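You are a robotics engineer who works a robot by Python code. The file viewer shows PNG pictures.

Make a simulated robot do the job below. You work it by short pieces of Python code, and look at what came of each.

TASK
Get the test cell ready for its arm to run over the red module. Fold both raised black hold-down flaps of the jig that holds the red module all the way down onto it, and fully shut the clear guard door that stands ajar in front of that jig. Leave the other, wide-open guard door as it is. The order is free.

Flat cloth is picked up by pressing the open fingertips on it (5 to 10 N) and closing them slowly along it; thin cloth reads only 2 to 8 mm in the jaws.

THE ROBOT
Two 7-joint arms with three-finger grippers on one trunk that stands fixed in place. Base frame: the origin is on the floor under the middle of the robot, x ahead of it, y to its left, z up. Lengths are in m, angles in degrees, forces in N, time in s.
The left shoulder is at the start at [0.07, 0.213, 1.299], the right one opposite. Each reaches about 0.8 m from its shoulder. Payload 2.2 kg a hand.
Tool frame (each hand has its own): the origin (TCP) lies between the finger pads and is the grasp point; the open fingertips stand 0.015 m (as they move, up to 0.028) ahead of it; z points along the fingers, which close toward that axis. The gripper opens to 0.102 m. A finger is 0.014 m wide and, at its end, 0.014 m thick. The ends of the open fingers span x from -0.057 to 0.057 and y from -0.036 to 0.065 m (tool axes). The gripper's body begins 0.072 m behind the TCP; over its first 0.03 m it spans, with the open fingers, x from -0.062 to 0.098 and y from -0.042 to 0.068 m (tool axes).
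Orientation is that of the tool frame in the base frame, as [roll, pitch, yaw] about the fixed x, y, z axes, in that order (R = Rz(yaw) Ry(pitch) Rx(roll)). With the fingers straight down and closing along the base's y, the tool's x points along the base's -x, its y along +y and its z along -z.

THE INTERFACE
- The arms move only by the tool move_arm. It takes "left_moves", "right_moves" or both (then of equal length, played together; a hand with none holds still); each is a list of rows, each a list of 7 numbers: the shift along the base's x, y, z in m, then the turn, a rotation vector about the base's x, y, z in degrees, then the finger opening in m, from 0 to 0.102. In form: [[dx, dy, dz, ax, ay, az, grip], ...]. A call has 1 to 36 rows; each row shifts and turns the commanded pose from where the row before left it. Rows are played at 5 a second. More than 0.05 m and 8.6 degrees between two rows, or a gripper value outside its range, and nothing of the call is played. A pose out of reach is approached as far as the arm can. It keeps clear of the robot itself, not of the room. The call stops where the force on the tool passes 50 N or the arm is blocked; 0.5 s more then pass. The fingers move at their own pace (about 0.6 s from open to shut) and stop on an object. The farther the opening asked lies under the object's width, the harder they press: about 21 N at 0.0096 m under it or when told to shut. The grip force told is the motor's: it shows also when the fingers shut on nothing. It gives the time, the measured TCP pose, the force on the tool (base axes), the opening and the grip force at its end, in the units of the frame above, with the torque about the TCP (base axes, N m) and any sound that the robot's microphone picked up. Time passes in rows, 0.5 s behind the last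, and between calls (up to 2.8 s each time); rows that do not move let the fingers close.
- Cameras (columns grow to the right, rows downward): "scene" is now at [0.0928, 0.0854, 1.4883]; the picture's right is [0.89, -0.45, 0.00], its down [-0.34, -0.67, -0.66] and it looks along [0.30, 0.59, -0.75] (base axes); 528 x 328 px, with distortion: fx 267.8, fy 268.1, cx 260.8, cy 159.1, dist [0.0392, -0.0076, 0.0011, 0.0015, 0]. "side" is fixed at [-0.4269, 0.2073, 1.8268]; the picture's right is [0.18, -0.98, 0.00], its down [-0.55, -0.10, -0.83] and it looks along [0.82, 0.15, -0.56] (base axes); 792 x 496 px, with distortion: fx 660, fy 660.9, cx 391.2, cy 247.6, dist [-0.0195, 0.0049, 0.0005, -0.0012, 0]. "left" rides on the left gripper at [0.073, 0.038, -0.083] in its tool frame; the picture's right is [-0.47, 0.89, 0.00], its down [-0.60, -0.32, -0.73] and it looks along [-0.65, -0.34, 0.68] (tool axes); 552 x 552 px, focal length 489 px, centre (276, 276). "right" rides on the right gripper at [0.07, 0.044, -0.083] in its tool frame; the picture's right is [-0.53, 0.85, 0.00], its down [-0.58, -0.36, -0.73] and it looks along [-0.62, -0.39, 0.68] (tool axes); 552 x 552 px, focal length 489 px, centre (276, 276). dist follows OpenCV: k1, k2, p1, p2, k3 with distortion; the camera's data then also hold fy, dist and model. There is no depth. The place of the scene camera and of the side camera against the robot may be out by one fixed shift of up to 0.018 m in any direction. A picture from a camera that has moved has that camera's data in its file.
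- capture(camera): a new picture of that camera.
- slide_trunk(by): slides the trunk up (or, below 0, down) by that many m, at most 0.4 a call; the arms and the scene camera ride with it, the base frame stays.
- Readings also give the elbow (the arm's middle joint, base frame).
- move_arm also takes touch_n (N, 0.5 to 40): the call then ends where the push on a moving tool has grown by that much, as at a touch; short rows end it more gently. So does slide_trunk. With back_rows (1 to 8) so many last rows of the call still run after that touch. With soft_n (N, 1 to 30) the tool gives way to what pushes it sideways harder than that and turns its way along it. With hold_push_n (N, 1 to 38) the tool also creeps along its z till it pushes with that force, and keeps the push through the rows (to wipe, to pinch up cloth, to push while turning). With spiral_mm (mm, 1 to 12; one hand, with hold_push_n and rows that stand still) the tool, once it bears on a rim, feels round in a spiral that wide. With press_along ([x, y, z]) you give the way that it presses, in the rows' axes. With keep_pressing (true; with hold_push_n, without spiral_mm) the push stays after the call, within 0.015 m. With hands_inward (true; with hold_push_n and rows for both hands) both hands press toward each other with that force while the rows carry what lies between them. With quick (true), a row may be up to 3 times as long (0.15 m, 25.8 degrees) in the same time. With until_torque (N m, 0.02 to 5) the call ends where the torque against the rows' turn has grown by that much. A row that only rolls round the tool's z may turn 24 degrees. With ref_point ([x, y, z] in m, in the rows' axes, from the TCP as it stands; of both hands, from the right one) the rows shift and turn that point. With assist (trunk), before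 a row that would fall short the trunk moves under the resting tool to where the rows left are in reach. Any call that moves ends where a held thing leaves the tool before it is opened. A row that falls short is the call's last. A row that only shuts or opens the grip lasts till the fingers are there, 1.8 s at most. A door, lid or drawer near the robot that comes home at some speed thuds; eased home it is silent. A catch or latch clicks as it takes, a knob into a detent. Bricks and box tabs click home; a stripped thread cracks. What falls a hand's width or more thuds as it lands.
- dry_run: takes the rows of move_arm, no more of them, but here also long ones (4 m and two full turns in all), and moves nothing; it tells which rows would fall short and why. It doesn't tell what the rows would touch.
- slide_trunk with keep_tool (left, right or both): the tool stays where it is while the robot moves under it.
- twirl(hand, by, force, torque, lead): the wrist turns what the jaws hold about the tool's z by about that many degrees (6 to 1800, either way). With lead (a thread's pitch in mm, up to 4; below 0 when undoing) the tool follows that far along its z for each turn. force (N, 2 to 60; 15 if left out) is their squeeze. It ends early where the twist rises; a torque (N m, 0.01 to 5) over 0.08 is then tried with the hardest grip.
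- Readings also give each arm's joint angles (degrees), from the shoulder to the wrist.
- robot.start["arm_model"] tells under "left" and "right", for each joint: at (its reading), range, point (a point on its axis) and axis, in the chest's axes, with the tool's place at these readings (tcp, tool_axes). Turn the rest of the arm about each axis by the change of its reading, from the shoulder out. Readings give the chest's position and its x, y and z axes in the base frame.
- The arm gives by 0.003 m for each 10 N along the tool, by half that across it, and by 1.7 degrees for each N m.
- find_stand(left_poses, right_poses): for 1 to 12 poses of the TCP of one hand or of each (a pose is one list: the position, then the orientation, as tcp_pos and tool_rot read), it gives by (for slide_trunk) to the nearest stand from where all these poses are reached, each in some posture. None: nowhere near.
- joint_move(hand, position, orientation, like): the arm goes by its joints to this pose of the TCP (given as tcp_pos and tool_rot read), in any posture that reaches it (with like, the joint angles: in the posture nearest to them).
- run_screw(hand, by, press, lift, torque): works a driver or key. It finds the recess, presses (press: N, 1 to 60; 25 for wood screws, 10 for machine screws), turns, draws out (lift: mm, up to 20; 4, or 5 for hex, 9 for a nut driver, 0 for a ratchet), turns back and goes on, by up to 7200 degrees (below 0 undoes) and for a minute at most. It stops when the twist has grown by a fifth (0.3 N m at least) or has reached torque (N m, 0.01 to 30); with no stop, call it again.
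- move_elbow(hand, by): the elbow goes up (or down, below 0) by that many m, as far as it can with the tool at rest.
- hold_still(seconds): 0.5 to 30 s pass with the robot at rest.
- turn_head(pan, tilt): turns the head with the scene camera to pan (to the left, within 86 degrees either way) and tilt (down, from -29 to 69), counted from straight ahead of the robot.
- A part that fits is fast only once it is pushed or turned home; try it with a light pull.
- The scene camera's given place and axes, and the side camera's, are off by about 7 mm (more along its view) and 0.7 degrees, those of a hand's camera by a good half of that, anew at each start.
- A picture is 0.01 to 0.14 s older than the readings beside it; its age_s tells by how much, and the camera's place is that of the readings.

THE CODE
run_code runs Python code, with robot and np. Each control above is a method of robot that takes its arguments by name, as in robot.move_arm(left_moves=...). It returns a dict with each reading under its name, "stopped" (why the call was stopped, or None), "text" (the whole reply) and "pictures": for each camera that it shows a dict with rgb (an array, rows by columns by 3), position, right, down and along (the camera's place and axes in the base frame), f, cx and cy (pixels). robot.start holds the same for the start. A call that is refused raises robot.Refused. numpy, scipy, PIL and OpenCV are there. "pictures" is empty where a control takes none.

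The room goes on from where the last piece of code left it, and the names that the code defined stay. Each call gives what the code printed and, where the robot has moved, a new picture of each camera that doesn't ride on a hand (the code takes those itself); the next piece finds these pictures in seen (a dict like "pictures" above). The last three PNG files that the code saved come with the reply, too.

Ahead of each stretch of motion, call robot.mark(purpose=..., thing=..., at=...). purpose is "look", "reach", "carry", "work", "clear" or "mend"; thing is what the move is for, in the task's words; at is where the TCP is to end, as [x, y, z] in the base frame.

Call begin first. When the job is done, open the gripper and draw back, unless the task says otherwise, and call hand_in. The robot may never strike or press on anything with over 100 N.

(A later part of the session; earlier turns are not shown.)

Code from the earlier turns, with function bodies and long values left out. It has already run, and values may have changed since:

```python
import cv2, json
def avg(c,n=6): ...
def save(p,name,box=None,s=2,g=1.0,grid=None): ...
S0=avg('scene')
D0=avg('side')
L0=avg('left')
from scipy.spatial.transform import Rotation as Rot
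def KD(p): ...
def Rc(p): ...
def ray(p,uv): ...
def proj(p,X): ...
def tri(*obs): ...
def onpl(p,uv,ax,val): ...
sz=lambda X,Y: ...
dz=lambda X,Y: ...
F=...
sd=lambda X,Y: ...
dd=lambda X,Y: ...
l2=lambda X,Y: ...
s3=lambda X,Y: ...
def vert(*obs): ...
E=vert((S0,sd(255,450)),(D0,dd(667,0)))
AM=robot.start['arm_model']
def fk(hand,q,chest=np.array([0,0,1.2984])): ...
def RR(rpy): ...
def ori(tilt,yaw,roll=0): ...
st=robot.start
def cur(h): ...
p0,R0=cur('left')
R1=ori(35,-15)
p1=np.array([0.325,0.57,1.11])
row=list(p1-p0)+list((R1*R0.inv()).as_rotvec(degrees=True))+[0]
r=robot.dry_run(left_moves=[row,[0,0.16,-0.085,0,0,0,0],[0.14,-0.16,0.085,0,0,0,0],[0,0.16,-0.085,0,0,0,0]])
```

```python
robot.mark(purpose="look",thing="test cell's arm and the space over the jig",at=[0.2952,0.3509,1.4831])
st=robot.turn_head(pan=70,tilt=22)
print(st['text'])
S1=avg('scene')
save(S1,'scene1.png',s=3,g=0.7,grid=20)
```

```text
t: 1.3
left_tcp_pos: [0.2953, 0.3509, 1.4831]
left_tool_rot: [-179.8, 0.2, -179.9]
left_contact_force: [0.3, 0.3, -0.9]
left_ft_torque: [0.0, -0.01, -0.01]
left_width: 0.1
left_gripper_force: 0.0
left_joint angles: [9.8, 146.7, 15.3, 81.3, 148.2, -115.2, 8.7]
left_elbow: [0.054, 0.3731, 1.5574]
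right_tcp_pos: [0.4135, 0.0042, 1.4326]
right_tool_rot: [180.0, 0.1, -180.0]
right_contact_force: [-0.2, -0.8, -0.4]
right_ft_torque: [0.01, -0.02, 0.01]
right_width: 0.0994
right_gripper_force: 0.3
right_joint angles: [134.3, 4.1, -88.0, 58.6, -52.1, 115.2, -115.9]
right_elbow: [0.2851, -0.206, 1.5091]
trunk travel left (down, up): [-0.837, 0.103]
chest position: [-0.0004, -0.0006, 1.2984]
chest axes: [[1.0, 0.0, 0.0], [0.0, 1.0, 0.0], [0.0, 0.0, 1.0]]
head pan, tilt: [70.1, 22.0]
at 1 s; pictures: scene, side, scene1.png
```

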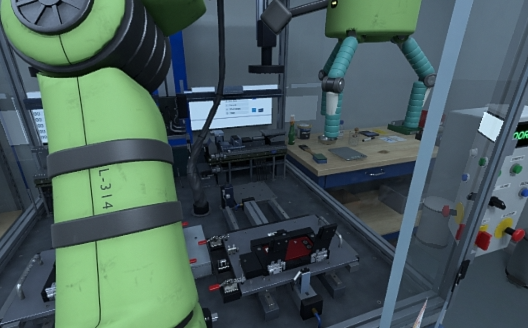

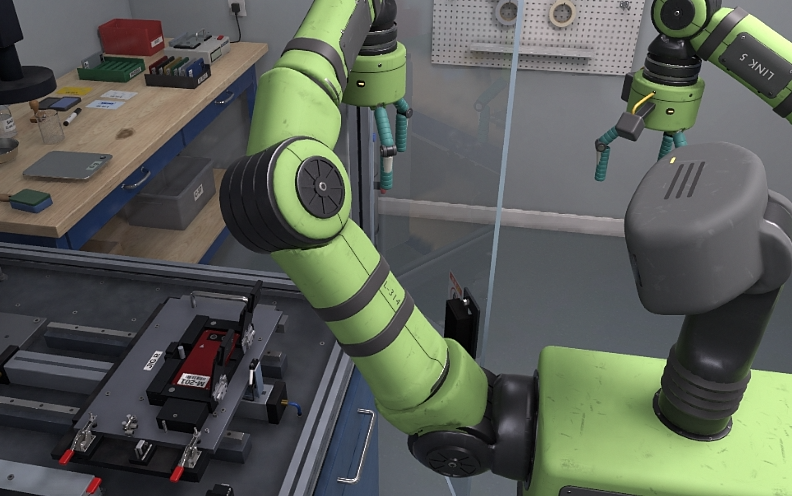

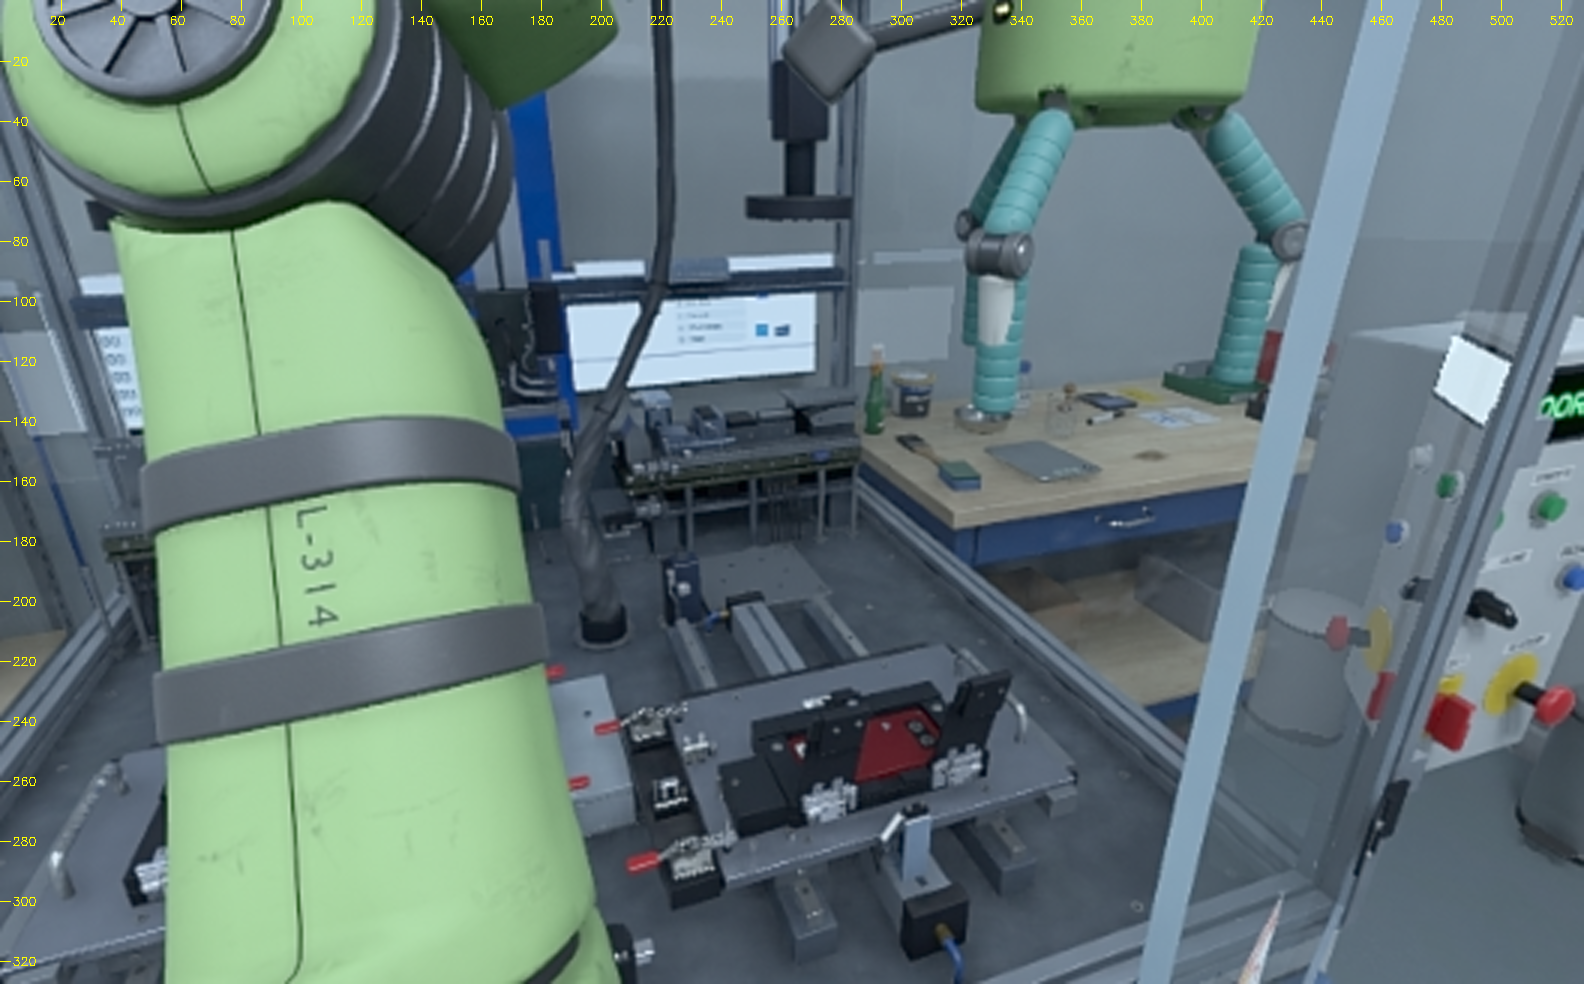

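```python
print('ring',*tri((S1,s3(800,207)),(D0,(12,84))))
print('hose',onpl(S1,s3(603,635),2,0.85))
print('hinge lower top',*tri((S1,s3(1398,782)),(L0,l2(982,440))))
print('edge',vert((S1,s3(1275,450)),(D0,dd(667,0))))
print('finger A',*tri((S1,s3(995,412)),(D0,l2(773,376))), 'finger B',*tri((S1,s3(1238,385)),(D0,l2(803,301))))
p0,R0=cur('left')
for a in [(0.05,-0.029,0.015),(-0.05,-0.029,0.015),(0,0.058,0.015)]:
    X=p0+R0.apply(a); print(X,(proj(S1,X)+.5)*3,(proj(D0,X)+.5)*2)
pr,Rr=cur('right')
for a in [(0.05,-0.029,0.015),(-0.05,-0.029,0.015),(0,0.058,0.015)]:
    X=pr+Rr.apply(a); print(X,(proj(D0,X)+.5)*2)
def ik(hand,q,p,R,chest=np.array([0,0,1.2984]),it=30):
    q=np.array(q,float); rg=np.array(AM[hand]['range'])
    for _ in range(it):
        P,M,_p=fk(hand,q,chest)
        e=np.r_[p-P,0.3*(R*Rot.from_matrix(M).inv()).as_rotvec()]
        if np.linalg.norm(e)<2e-4: break
        J=np.zeros((6,7))
        for i in range(7):
            d=q.copy();d[i]+=0.1;P2,M2,_p=fk(hand,d,chest)
            J[:,i]=np.r_[P2-P,0.3*(Rot.from_matrix(M2)*Rot.from_matrix(M).inv()).as_rotvec()]/np.radians(0.1)
        w=np.ones(7)
        for k in range(3):
            Jw=J*w
            dq=np.degrees(w*(Jw.T@np.linalg.solve(Jw@Jw.T+1e-4*np.eye(6),e)))
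            bad=((q+dq<rg[:,0])&(dq<0))|((q+dq>rg[:,1])&(dq>0))
            if not bad.any(): break
            w[bad]=0
        q=np.clip(q+dq,rg[:,0],rg[:,1])
    return q,np.linalg.norm(e)
H=np.array([0.755,0.447]); Ed=np.array([0.2075,0.2018])
def ddoor(P,Ed=Ed):
    P=np.atleast_2d(P)[:,:2]; v=Ed-H; t=np.clip((P-H)@v/(v@v),0,1)
    return np.linalg.norm(P-H-t[:,None]*v,axis=1).min()
def sim(hand,q,poses,every=1,chest=np.array([0,0,1.2984])):
    for i,(p,R) in enumerate(poses):
        q,e=ik(hand,q,p,R,chest); P,M,pts=fk(hand,q,chest)
        if i%every==0 or i==len(poses)-1:
            print(i,p.round(3),q.round(0),'el',pts[3].round(3),'wr',pts[5].round(3),'err %.3f'%e,'door %.3f %.3f %.3f'%(ddoor(np.linspace(pts[1],pts[3],10)),ddoor(np.linspace(pts[3],pts[5],10)),ddoor(np.linspace(pts[5],P,10))))
    return q
def line(p0,R0,p1,R1,n):
    rv=(R1*R0.inv()).as_rotvec()
    return [(p0+(p1-p0)*s,Rot.from_rotvec(rv*s)*R0) for s in np.arange(1,n+1)/n]
R1=ori(35,-15)
A=np.array([0.322,0.565,1.115]);B=np.array([0.322,0.735,1.025])
dx=np.array([0.141,0,0])
q=sim('left',st['left_joint angles'],line(p0,R0,A,R1,12)+line(A,R1,B,R1,4)+line(B,R1,A+dx,R1,4)+line(A+dx,R1,B+dx,R1,4))
```

```text
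ring [0.404  0.9282 1.486 ] [0.0003, 0.0003]
hose [0.1895 1.2027 0.85  ]
hinge lower top [0.7552 0.4463 1.0466] [0.0007, 0.0007]
edge [0.2096 0.2018]
finger A [0.2471 0.3342 1.4545] [0.002, 0.002] finger B [0.3526 0.3334 1.4539] [0.0023, 0.0023]
[0.2454 0.3218 1.468 ] [[1013.5924  388.5001]] [[793.8297 355.2298]]
[0.3454 0.3219 1.4684] [[1253.5025  360.8748]] [[820.0025 282.9885]]
[0.2953 0.4088 1.4679] [[993.146  327.1822]] [[669.3363 306.818 ]]
[ 0.3635 -0.0248  1.4175] [[1358.5898  385.9984]]
[ 0.4635 -0.0248  1.4177] [[1332.83    317.3252]]
[0.4135 0.0622 1.4176] [[1212.0148  339.2675]]
0 [0.298 0.369 1.452] [  12.  143.   13.   89.  143. -111.    8.] el [0.045 0.388 1.544] wr [0.295 0.359 1.666] err 0.000 door 0.138 0.107 0.107
1 [0.3   0.387 1.422] [  15.  140.   10.   96.  138. -107.    8.] el [0.038 0.403 1.532] wr [0.296 0.366 1.634] err 0.000 door 0.138 0.113 0.113
2 [0.302 0.404 1.391] [  17.  137.    7.  102.  132. -103.    8.] el [0.033 0.417 1.519] wr [0.296 0.373 1.602] err 0.000 door 0.138 0.120 0.120
3 [0.304 0.422 1.36 ] [  19.  134.    3.  107.  126. -100.    8.] el [0.028 0.43  1.506] wr [0.296 0.38  1.57 ] err 0.000 door 0.138 0.126 0.126
4 [0.306 0.44  1.33 ] [ 21. 131.  -2. 112. 119. -96.   8.] el [0.025 0.443 1.491] wr [0.296 0.388 1.536] err 0.000 door 0.138 0.133 0.133
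5 [0.309 0.458 1.299] [ 24. 128.  -7. 116. 113. -93.   9.] el [0.023 0.453 1.477] wr [0.296 0.395 1.503] err 0.000 door 0.138 0.140 0.140
6 [0.311 0.476 1.268] [ 26. 126. -13. 120. 105. -89.   9.] el [0.022 0.462 1.464] wr [0.295 0.403 1.469] err 0.000 door 0.138 0.148 0.148
7 [0.313 0.494 1.238] [ 27. 124. -20. 123.  98. -85.  10.] el [0.022 0.469 1.453] wr [0.295 0.411 1.434] err 0.000 door 0.138 0.155 0.155
8 [0.315 0.511 1.207] [ 27. 123. -27. 125.  90. -81.  11.] el [0.023 0.474 1.445] wr [0.294 0.42  1.399] err 0.000 door 0.138 0.163 0.163
9 [0.318 0.529 1.176] [ 27. 121. -33. 126.  82. -76.  13.] el [0.028 0.48  1.437] wr [0.293 0.428 1.363] err 0.000 door 0.138 0.172 0.172
10 [0.32  0.547 1.146] [ 25. 119. -38. 126.  73. -72.  15.] el [0.035 0.485 1.427] wr [0.292 0.437 1.327] err 0.000 door 0.138 0.181 0.181
11 [0.322 0.565 1.115] [ 23. 117. -43. 125.  64. -68.  18.] el [0.044 0.492 1.415] wr [0.29  0.447 1.29 ] err 0.000 door 0.138 0.190 0.190
12 [0.322 0.607 1.092] [ 22. 115. -49. 117.  62. -61.  14.] el [0.047 0.496 1.406] wr [0.29  0.489 1.267] err 0.000 door 0.138 0.229 0.229
13 [0.322 0.65  1.07 ] [ 21. 112. -52. 107.  61. -55.   9.] el [0.053 0.501 1.391] wr [0.29  0.532 1.245] err 0.000 door 0.138 0.267 0.267
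14 [0.322 0.692 1.047] [ 20. 108. -54.  96.  62. -49.   3.] el [0.062 0.507 1.37 ] wr [0.29  0.574 1.222] err 0.000 door 0.138 0.306 0.306
15 [0.322 0.735 1.025] [ 19. 102. -54.  84.  65. -45.  -6.] el [0.073 0.513 1.343] wr [0.29  0.617 1.2  ] err 0.000 door 0.138 0.339 0.345
16 [0.357 0.692 1.047] [ 20. 100. -46.  91.  61. -57.  -3.] el [0.077 0.514 1.337] wr [0.326 0.574 1.222] err 0.000 door 0.138 0.292 0.292
17 [0.392 0.65  1.07 ] [ 23.  94. -36.  95.  56. -71.  -2.] el [0.09  0.515 1.312] wr [0.361 0.532 1.245] err 0.000 door 0.138 0.238 0.238
18 [0.428 0.607 1.092] [ 28.  83. -28.  97.  49. -88.  -5.] el [0.117 0.511 1.264] wr [0.396 0.489 1.267] err 0.000 door 0.138 0.185 0.185
19 [0.463 0.565 1.115] [  39.   70.  -27.   96.   39. -103.   -9.] el [0.163 0.492 1.224] wr [0.431 0.447 1.29 ] err 0.000 door 0.134 0.132 0.132
20 [0.463 0.607 1.092] [ 36.  71. -26.  89.  40. -94. -13.] el [0.155 0.495 1.225] wr [0.431 0.489 1.267] err 0.000 door 0.135 0.171 0.171
21 [0.463 0.65  1.07 ] [ 35.  71. -26.  79.  39. -86. -18.] el [0.155 0.494 1.222] wr [0.431 0.532 1.245] err 0.000 door 0.135 0.210 0.210
22 [0.463 0.692 1.047] [ 37.  68. -27.  67.  38. -78. -25.] el [0.165 0.489 1.215] wr [0.431 0.574 1.222] err 0.000 door 0.134 0.248 0.248
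23 [0.463 0.735 1.025] [ 43.  64. -28.  50.  36. -69. -35.] el [0.189 0.477 1.209] wr [0.431 0.617 1.2  ] err 0.000 door 0.131 0.259 0.287
at 1 s; pictures: none, as the robot has not moved
```

```python
CMD={'left':cur('left'),'right':cur('right')}
def rows_from(h,poses,grip):
    p,R=CMD[h]; rows=[]
    g=np.broadcast_to(grip,(len(poses),))
    for (pp,RRr),gg in zip(poses,g):
        rows.append([float(x) for x in list(pp-p)+list((RRr*R.inv()).as_rotvec(degrees=True))+[gg]]); p,R=pp,RRr
    return rows
def ease(n,a=0.25):
    t=(np.arange(n)+.5)/n; v=np.minimum(1,np.minimum(t,1-t)/a); s=np.cumsum(v); return s/s[-1]
def bez(pts,R0,R1,n,a=0.25):
    from math import comb
    pts=np.array(pts,float);k=len(pts)-1;u=np.linspace(0,1,400)
    C=sum(comb(k,i)*((1-u)**(k-i)*u**i)[:,None]*pts[i] for i in range(k+1))
    L=np.r_[0,np.cumsum(np.linalg.norm(np.diff(C,axis=0),axis=1))];L/=L[-1]
    rv=(R1*R0.inv()).as_rotvec()
    return [(np.array([np.interp(s,L,C[:,j]) for j in range(3)]),Rot.from_rotvec(rv*s)*R0) for s in ease(n,a)]
def show(r,h):
    print('t',r['t'],'stopped',r['stopped'])
    print('\n'.join(l for l in r['text'].split('\n') if not l.startswith(('right_' if h=='left' else 'left_','chest axes','head','t:','trunk'))))
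def go(h,poses,grip,**kw):
    global st
    rows=rows_from(h,poses,grip)
    st=robot.move_arm(**{h+'_moves':rows},**kw)
    CMD[h]=poses[-1] if st['stopped'] is None and np.linalg.norm(np.array(st[h+'_tcp_pos'])-poses[-1][0])<0.008 else cur(h)
    show(st,h); return st
R1=ori(35,-15)
A=np.array([0.319,0.547,1.122])
poses=bez([p0,[0.30,0.46,1.28],A],R0,R1,14)
print(np.abs(np.array(rows_from('left',poses,0))).max(0),robot.dry_run(left_moves=rows_from('left',poses,0))['text'])
robot.mark(purpose="reach",thing="near black hold-down flap",at=A.tolist())
go('left',poses,0.0)
S2=avg('scene');D2=avg('side');L2=avg('left')
save(L2,'l.png',s=2,g=0.6,grid=50)
save(D2,'d.png',box=(130,230,350,440),s=5,g=0.6,grid=10)
save(S2,'s.png',box=(220,170,380,290),s=8,g=0.6,grid=10)
```

```text
[0.0033 0.0186 0.0343 3.3133 0.4147 1.3773 0.    ] every row is in reach
t 4.8 stopped None
left_tcp_pos: [0.3189, 0.5472, 1.1227]
left_tool_rot: [145.0, -0.3, 164.8]
left_contact_force: [0.8, 0.0, -0.8]
left_ft_torque: [0.01, -0.03, 0.01]
left_width: 0.0
left_gripper_force: 20.7
left_joint angles: [25.7, 115.8, -42.5, 128.0, 64.2, -73.2, 19.1]
left_elbow: [0.0415, 0.4926, 1.4106]
left joints allow a turn about the tool's z of: [210.0, -160.0]
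chest position: [0.0002, 0.0003, 1.2986]
at 5 s; pictures: scene, side, l.png, d.png, s.png
```

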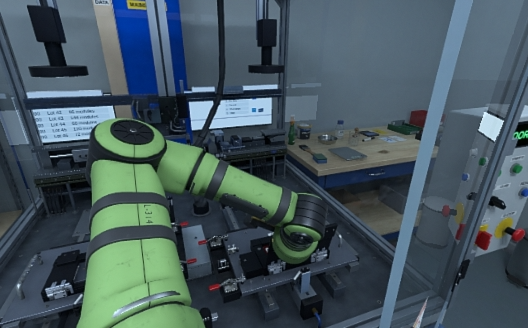

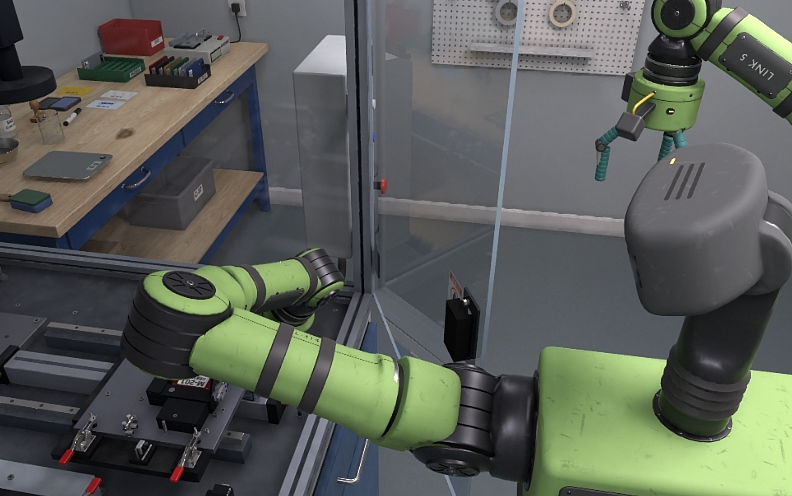

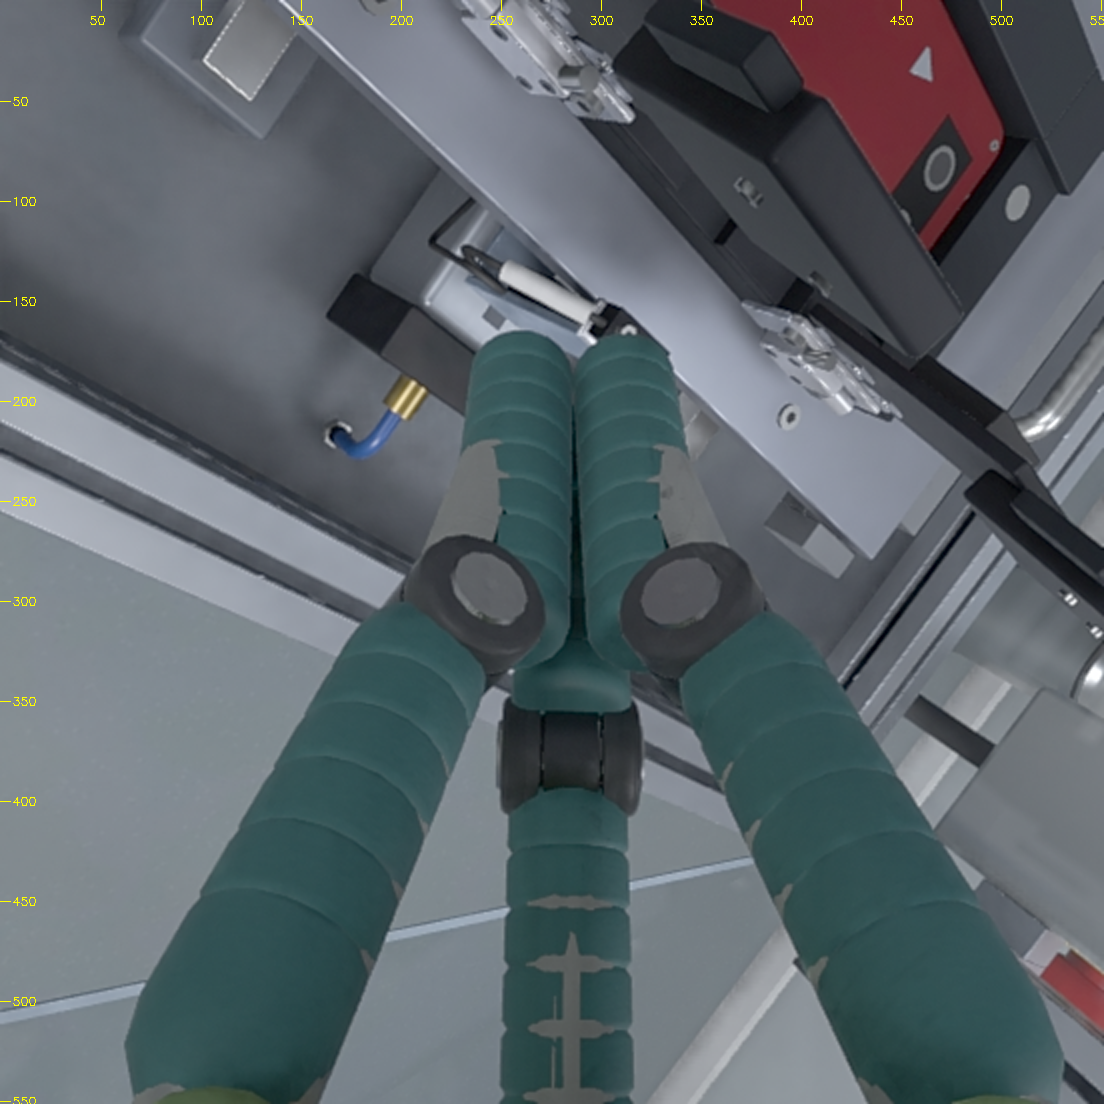

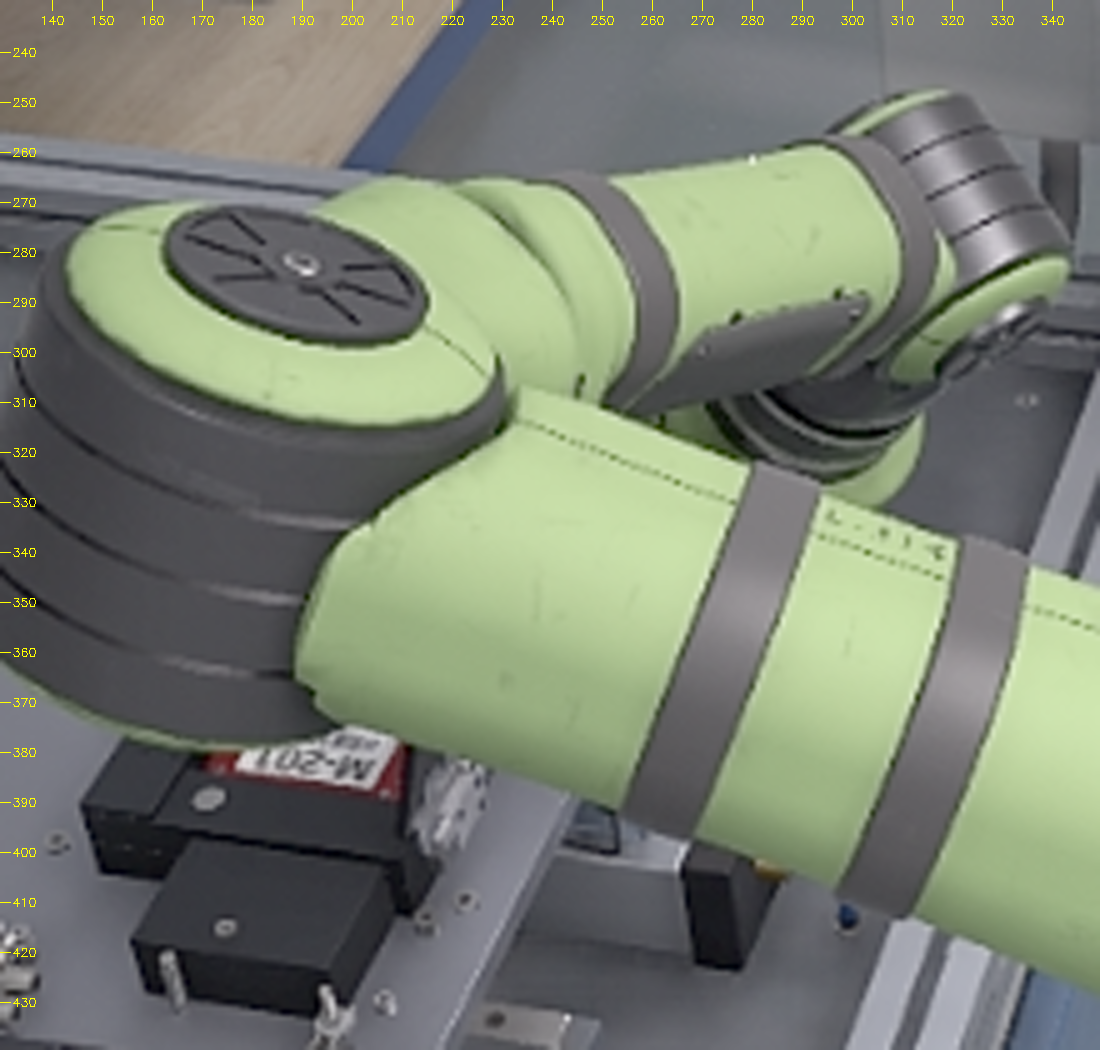

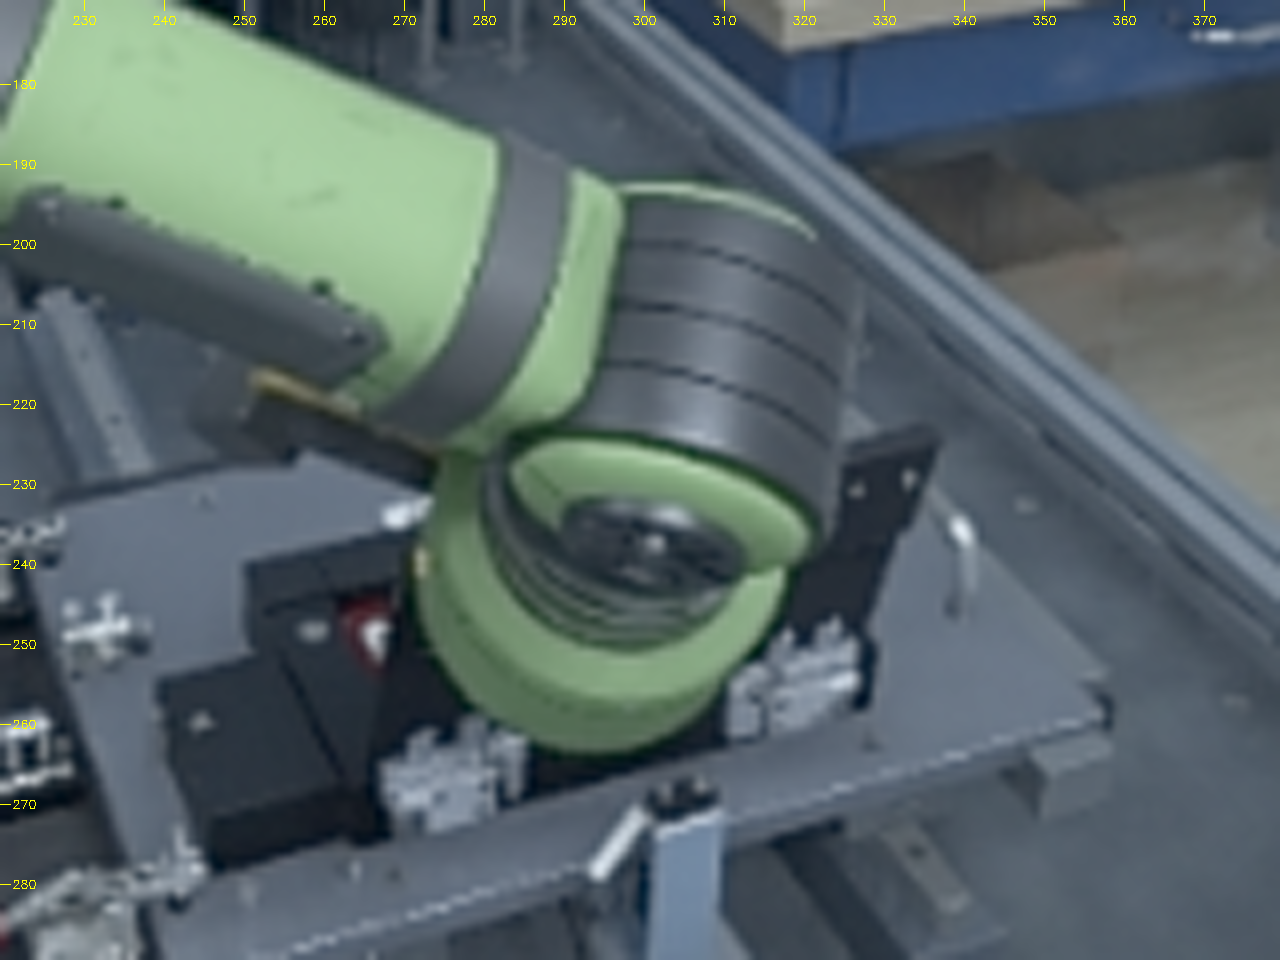

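```python
from scipy.optimize import least_squares
W={k:tri((S0,sz(*a)),(D0,dz(*b)))[0] for k,(a,b) in F.items()}
obs={'tri':(924,66),'lens':(939,168),'magF':(1017,202),'brass':(404,398),'N_top_lo':(773,162),'N_top_hi':(920,360),'N_topb_lo':(822,99),'N_topb_hi':(962,315)}
def res(s): return np.concatenate([proj(L2,W[k]+s)[0]-l2(*uv) for k,uv in obs.items()])
sol=least_squares(res,[0,-0.01,0.01]);SH=sol.x;print(SH,sol.fun.round(1))
def shifted(p):
    q=dict(p);q['position']=np.array(p['position'])+SH;return q
S0s,D0s=shifted(S0),shifted(D0)
for k,uv in obs.items():
    print(k,*tri((S0s,sz(*F[k][0])),(D0s,dz(*F[k][1])),(L2,l2(*uv))))
print('hingeN',*tri((S0s,sz(475,635)),(L2,l2(548,52))))
print('hingeF',*tri((S0s,sz(880,510)),(L2,l2(810,362))))
print('tab bottom lo',*tri((S0s,sz(428,475)),(D0s,dz(556,575)),(L2,l2(613,66))))
print('tab bottom lo F',*tri((S0s,sz(897,330)),(D0s,dz(728,256)),(L2,l2(965,492))))
print('screw',*tri((S0s,sz(476,376)),(L2,l2(748,192))),*tri((S0s,sz(549,353)),(L2,l2(818,285))))
print('screwF',*tri((S0s,sz(957,239)),(L2,l2(1068,597))),*tri((S0s,sz(1020,215)),(L2,l2(1096,630))))
pc,Rcur=cur('left')
for zz in [0.015,0.02,0.025,0.028]:
    print(zz,(proj(L2,pc+Rcur.apply([0,0.008,zz]))+.5)*2,(proj(L2,pc+Rcur.apply([0.006,0.011,zz]))+.5)*2)
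save(L2,'l.png',box=(220,0,552,330),s=4,g=0.6,grid=20)
```

```text
[ 0.003  -0.0205  0.0227] [-1.6 -3.3 -0.9 -2.3 -0.2 -1.6  1.7 -8.6 -0.2 -2.5  3.8  1.2 -3.9  5.1
  2.   2. ]
tri [0.4292 0.7027 1.0054] [0.0005, 0.0015, 0.0013]
lens [0.4568 0.6908 1.0065] [0.0007, 0.0015, 0.0009]
magF [0.4907 0.7053 1.01  ] [0.0011, 0.0015, 0.0005]
brass [0.4098 0.5459 0.9047] [0.0003, 0.0027, 0.0027]
N_top_lo [0.3095 0.5915 1.1293] [0.0019, 0.002, 0.0003]
N_top_hi [0.3506 0.5921 1.1288] [0.0013, 0.0006, 0.0007]
N_topb_lo [0.3101 0.5988 1.1295] [0.0023, 0.0026, 0.0007]
N_topb_hi [0.3517 0.6    1.129 ] [0.0014, 0.001, 0.0004]
hingeN [0.3357 0.6266 1.003 ] [0.0034, 0.0034]
hingeF [0.4699 0.6271 0.9988] [0.0004, 0.0004]
tab bottom lo [0.3125 0.6037 1.0807] [0.0006, 0.0009, 0.0011]
tab bottom lo F [0.4554 0.6058 1.079 ] [0.0013, 0.0013, 0.0002]
screw [0.3226 0.5946 1.1132] [0.0005, 0.0005] [0.3428 0.5945 1.1132] [0.001, 0.001]
screwF [0.4663 0.5966 1.11  ] [0.0009, 0.0009] [0.4861 0.5967 1.1111] [0.0012, 0.0012]
0.015 [[610.6634 411.8413]] [[612.0091 368.6451]]
0.02 [[609.084  387.6498]] [[610.3293 344.6867]]
0.025 [[607.5865 364.7146]] [[608.7402 322.0207]]
0.028 [[606.7248 351.5164]] [[607.8273 308.9986]]
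at 5 s; pictures: l.png
```

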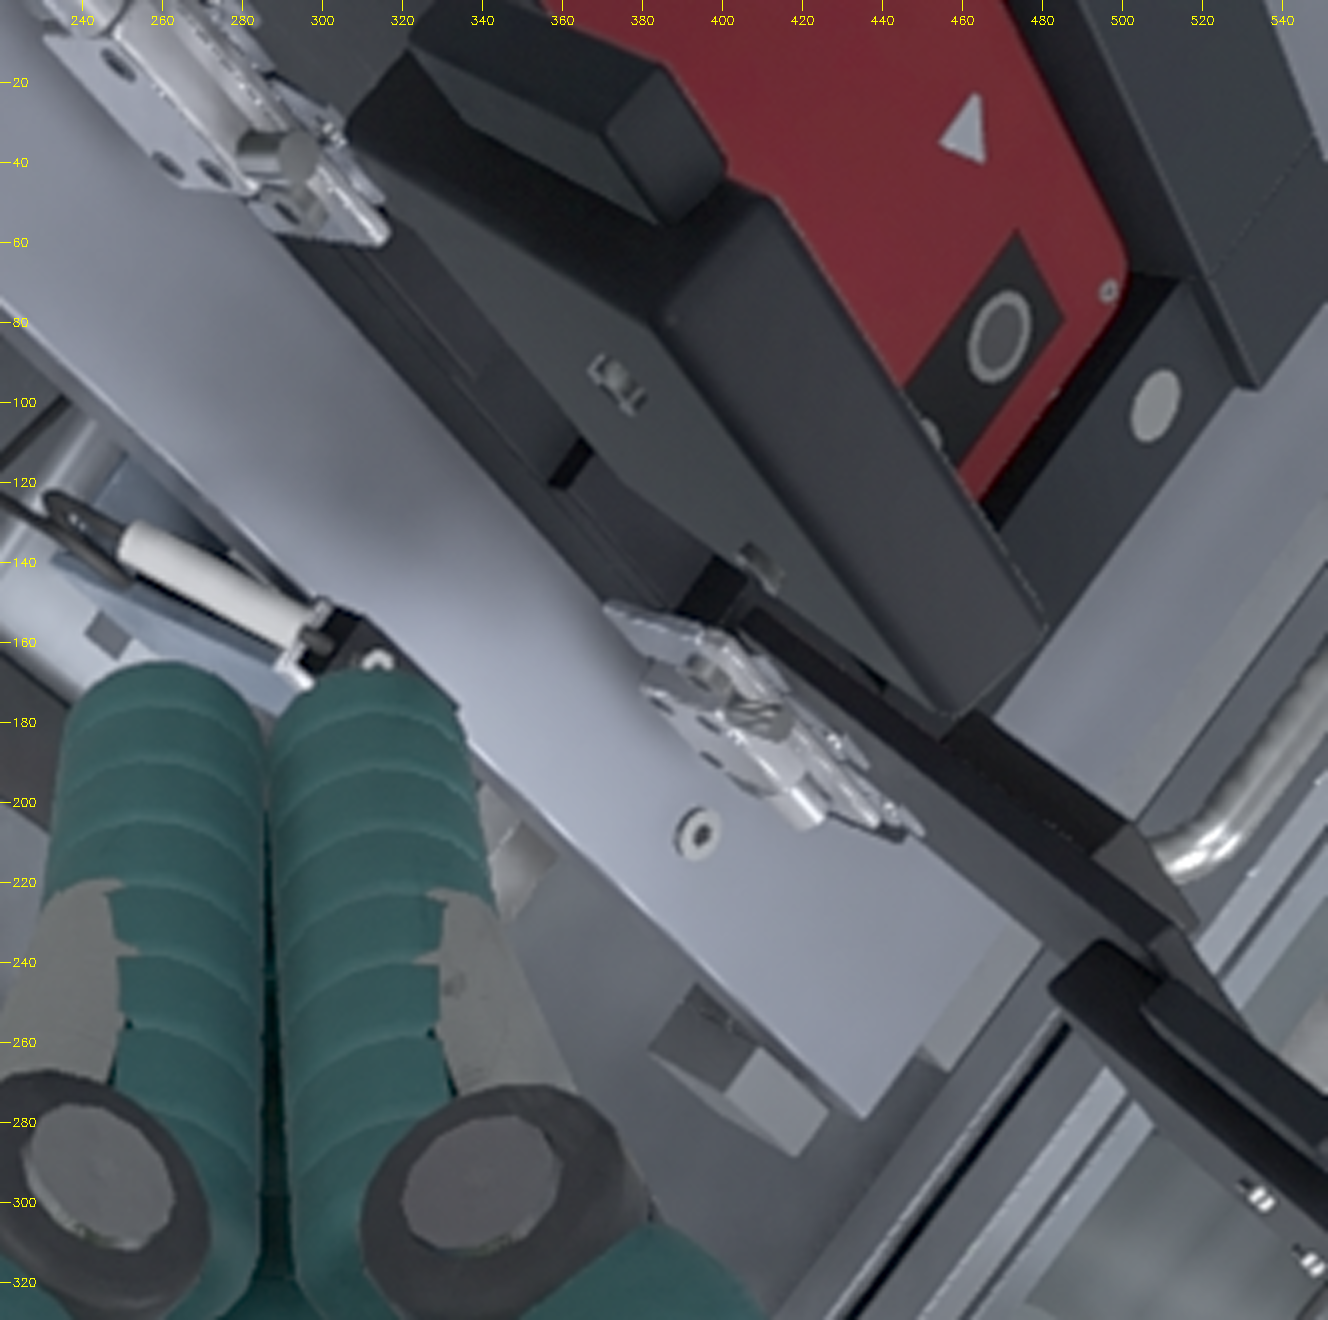

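```python
HY,HZ,RAD=0.632,1.006,0.102
def arcp(x,phi,R,rad=RAD):
    C=np.array([x,HY+rad*np.cos(np.radians(phi)),HZ+rad*np.sin(np.radians(phi))])
    return (C-R.apply([0,0,0.017]),R)
XN=0.329
a0=arcp(XN,120,R1)[0]
pc=CMD['left'][0]
poses=[(pc+(a0-pc)*s,R1) for s in (0.3,0.68,1.0)]+[arcp(XN,ph,R1) for ph in [116,112,107,101,94,87,80,73,66,59,52,46,41,37,35]]
print(np.array([p for p,_ in poses]))
robot.mark(purpose="work",thing="near black hold-down flap",at=arcp(XN,15,R1)[0].tolist())
go('left',poses,0.0)
L3=avg('left')
save(L3,'l.png',s=2,g=0.6,grid=50)
```

```text
[[0.3212 0.5544 1.1179]
 [0.3241 0.5637 1.1127]
 [0.3265 0.5716 1.1083]
 [0.3265 0.5779 1.1116]
 [0.3265 0.5844 1.1145]
 [0.3265 0.5928 1.1175]
 [0.3265 0.6031 1.1201]
 [0.3265 0.6155 1.1217]
 [0.3265 0.6279 1.1218]
 [0.3265 0.6403 1.1204]
 [0.3265 0.6524 1.1175]
 [0.3265 0.6641 1.1131]
 [0.3265 0.6751 1.1074]
 [0.3265 0.6854 1.1003]
 [0.3265 0.6934 1.0933]
 [0.3265 0.6996 1.0868]
 [0.3265 0.704  1.0813]
 [0.3265 0.7061 1.0784]]
t 8.8 stopped None
left_tcp_pos: [0.3273, 0.7071, 1.0795]
left_tool_rot: [145.0, -0.3, 164.9]
left_contact_force: [0.0, -0.3, -0.3]
left_ft_torque: [0.0, 0.02, 0.0]
left_width: 0.0
left_gripper_force: 21.4
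left_joint angles: [23.6, 108.7, -52.2, 93.5, 67.4, -52.5, -5.6]
left_elbow: [0.0563, 0.5082, 1.374]
left joints allow a turn about the tool's z of: [180.0, -180.0]
chest position: [0.0002, 0.0004, 1.2986]
heard: click
at 9 s; pictures: scene, side, l.png
```

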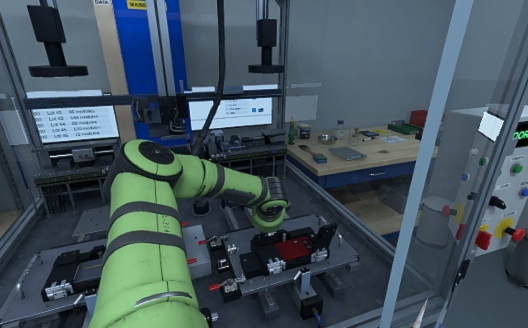

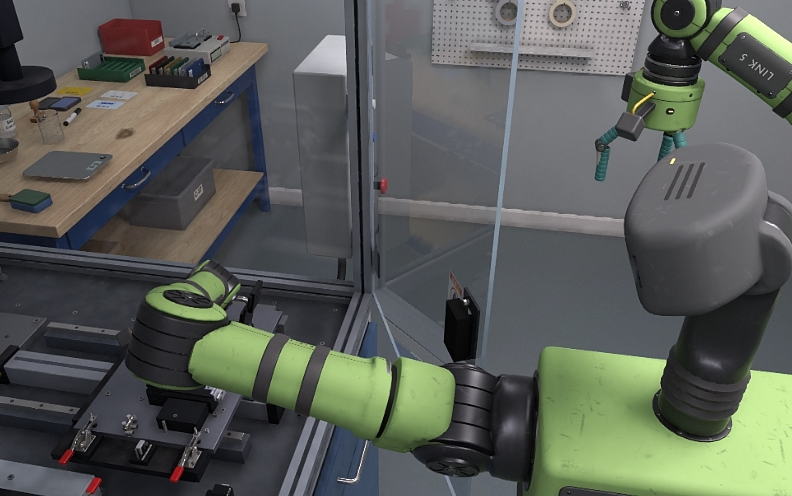

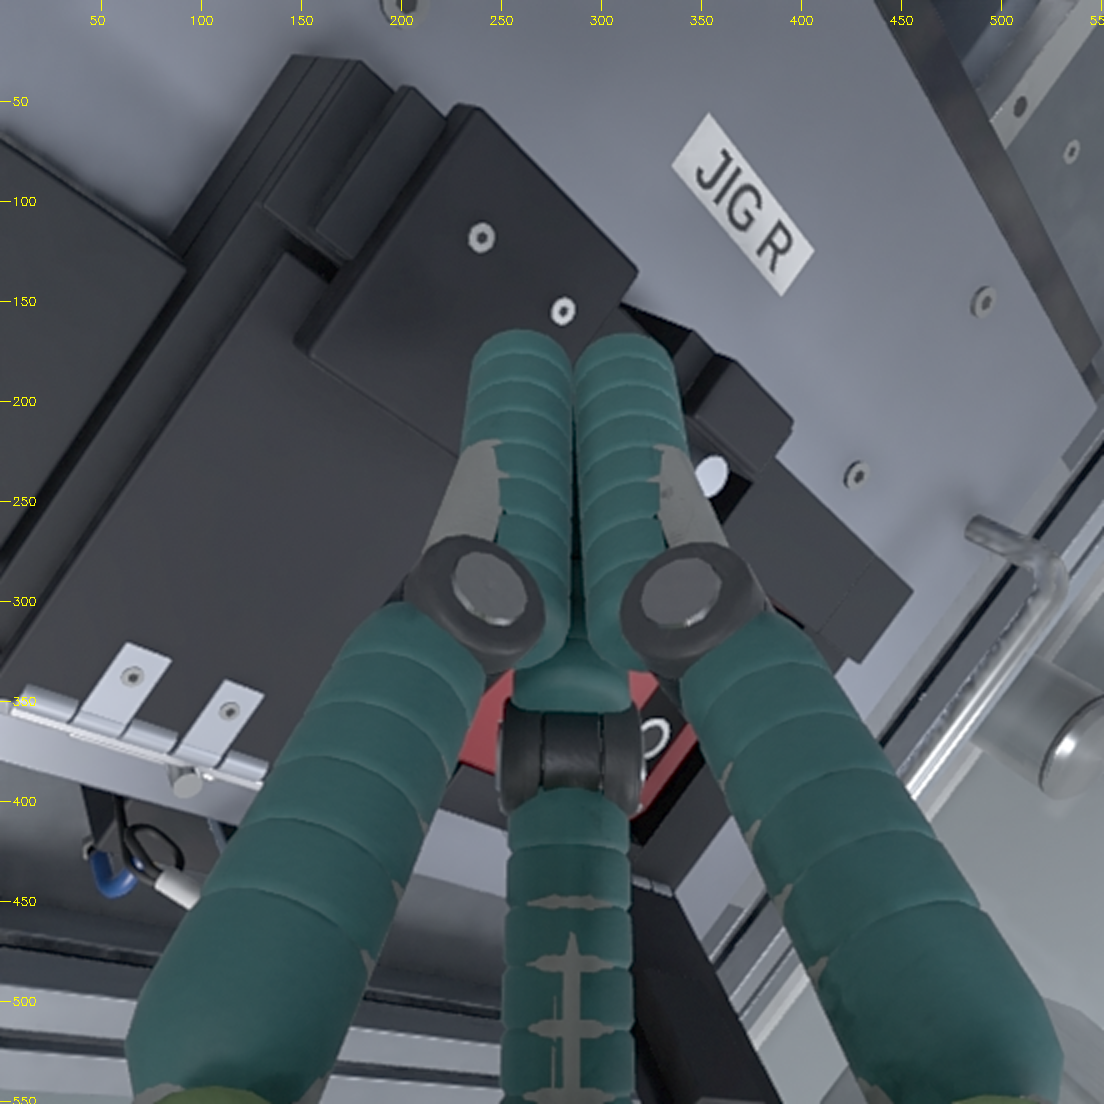

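```python
for n,uv,x in [('tab end lo',(481,110),0.311),('tab end hi',(637,270),0.352),('tab root lo',(312,354),0.311),('scr lo',(481,238),0.3226),('scr hi',(563,311),0.3428),('leaf1',(132,677),0.3226),('leaf2',(230,711),0.3428),('plate corner',(284,252),0.303),('plate edge',(20,650),0.303),('nest corner',(360,62),0.296),('nest edge',(263,205),0.296),('nest edge2',(0,605),0.296)]:
    print(n,onpl(L3,l2(*uv),0,x))
print('lens',*tri((L2,l2(939,168)),(L3,l2(653,738))),'nestFL',*tri((L2,l2(1068,193)),(L3,l2(862,661))))
S3=avg('scene');D3=avg('side')
save(S3,'s.png',box=(230,200,350,290),s=10,g=0.55,grid=10)
save(D3,'d.png',box=(130,360,250,440),s=10,g=0.55,grid=10)
save(L3,'l.png',box=(0,0,340,400),s=3,g=0.45,grid=20)
```

```text
tab end lo [0.311  0.7461 1.0315]
tab end hi [0.352  0.7469 1.0284]
tab root lo [0.311  0.7031 1.031 ]
scr lo [0.3226 0.7324 1.0314]
scr hi [0.3428 0.7326 1.0308]
leaf1 [0.3226 0.6401 1.0179]
leaf2 [0.3428 0.6396 1.0165]
plate corner [0.303  0.713  1.0203]
plate edge [0.303  0.6402 1.0225]
nest corner [0.296  0.7409 1.023 ]
nest edge [0.296  0.7165 1.0228]
nest edge2 [0.296  0.6471 1.0254]
lens [0.4317 0.6738 1.0302] [0.0011, 0.0011] nestFL [0.5023 0.7178 1.0163] [0.0007, 0.0007]
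at 9 s; pictures: s.png, d.png, l.png
```

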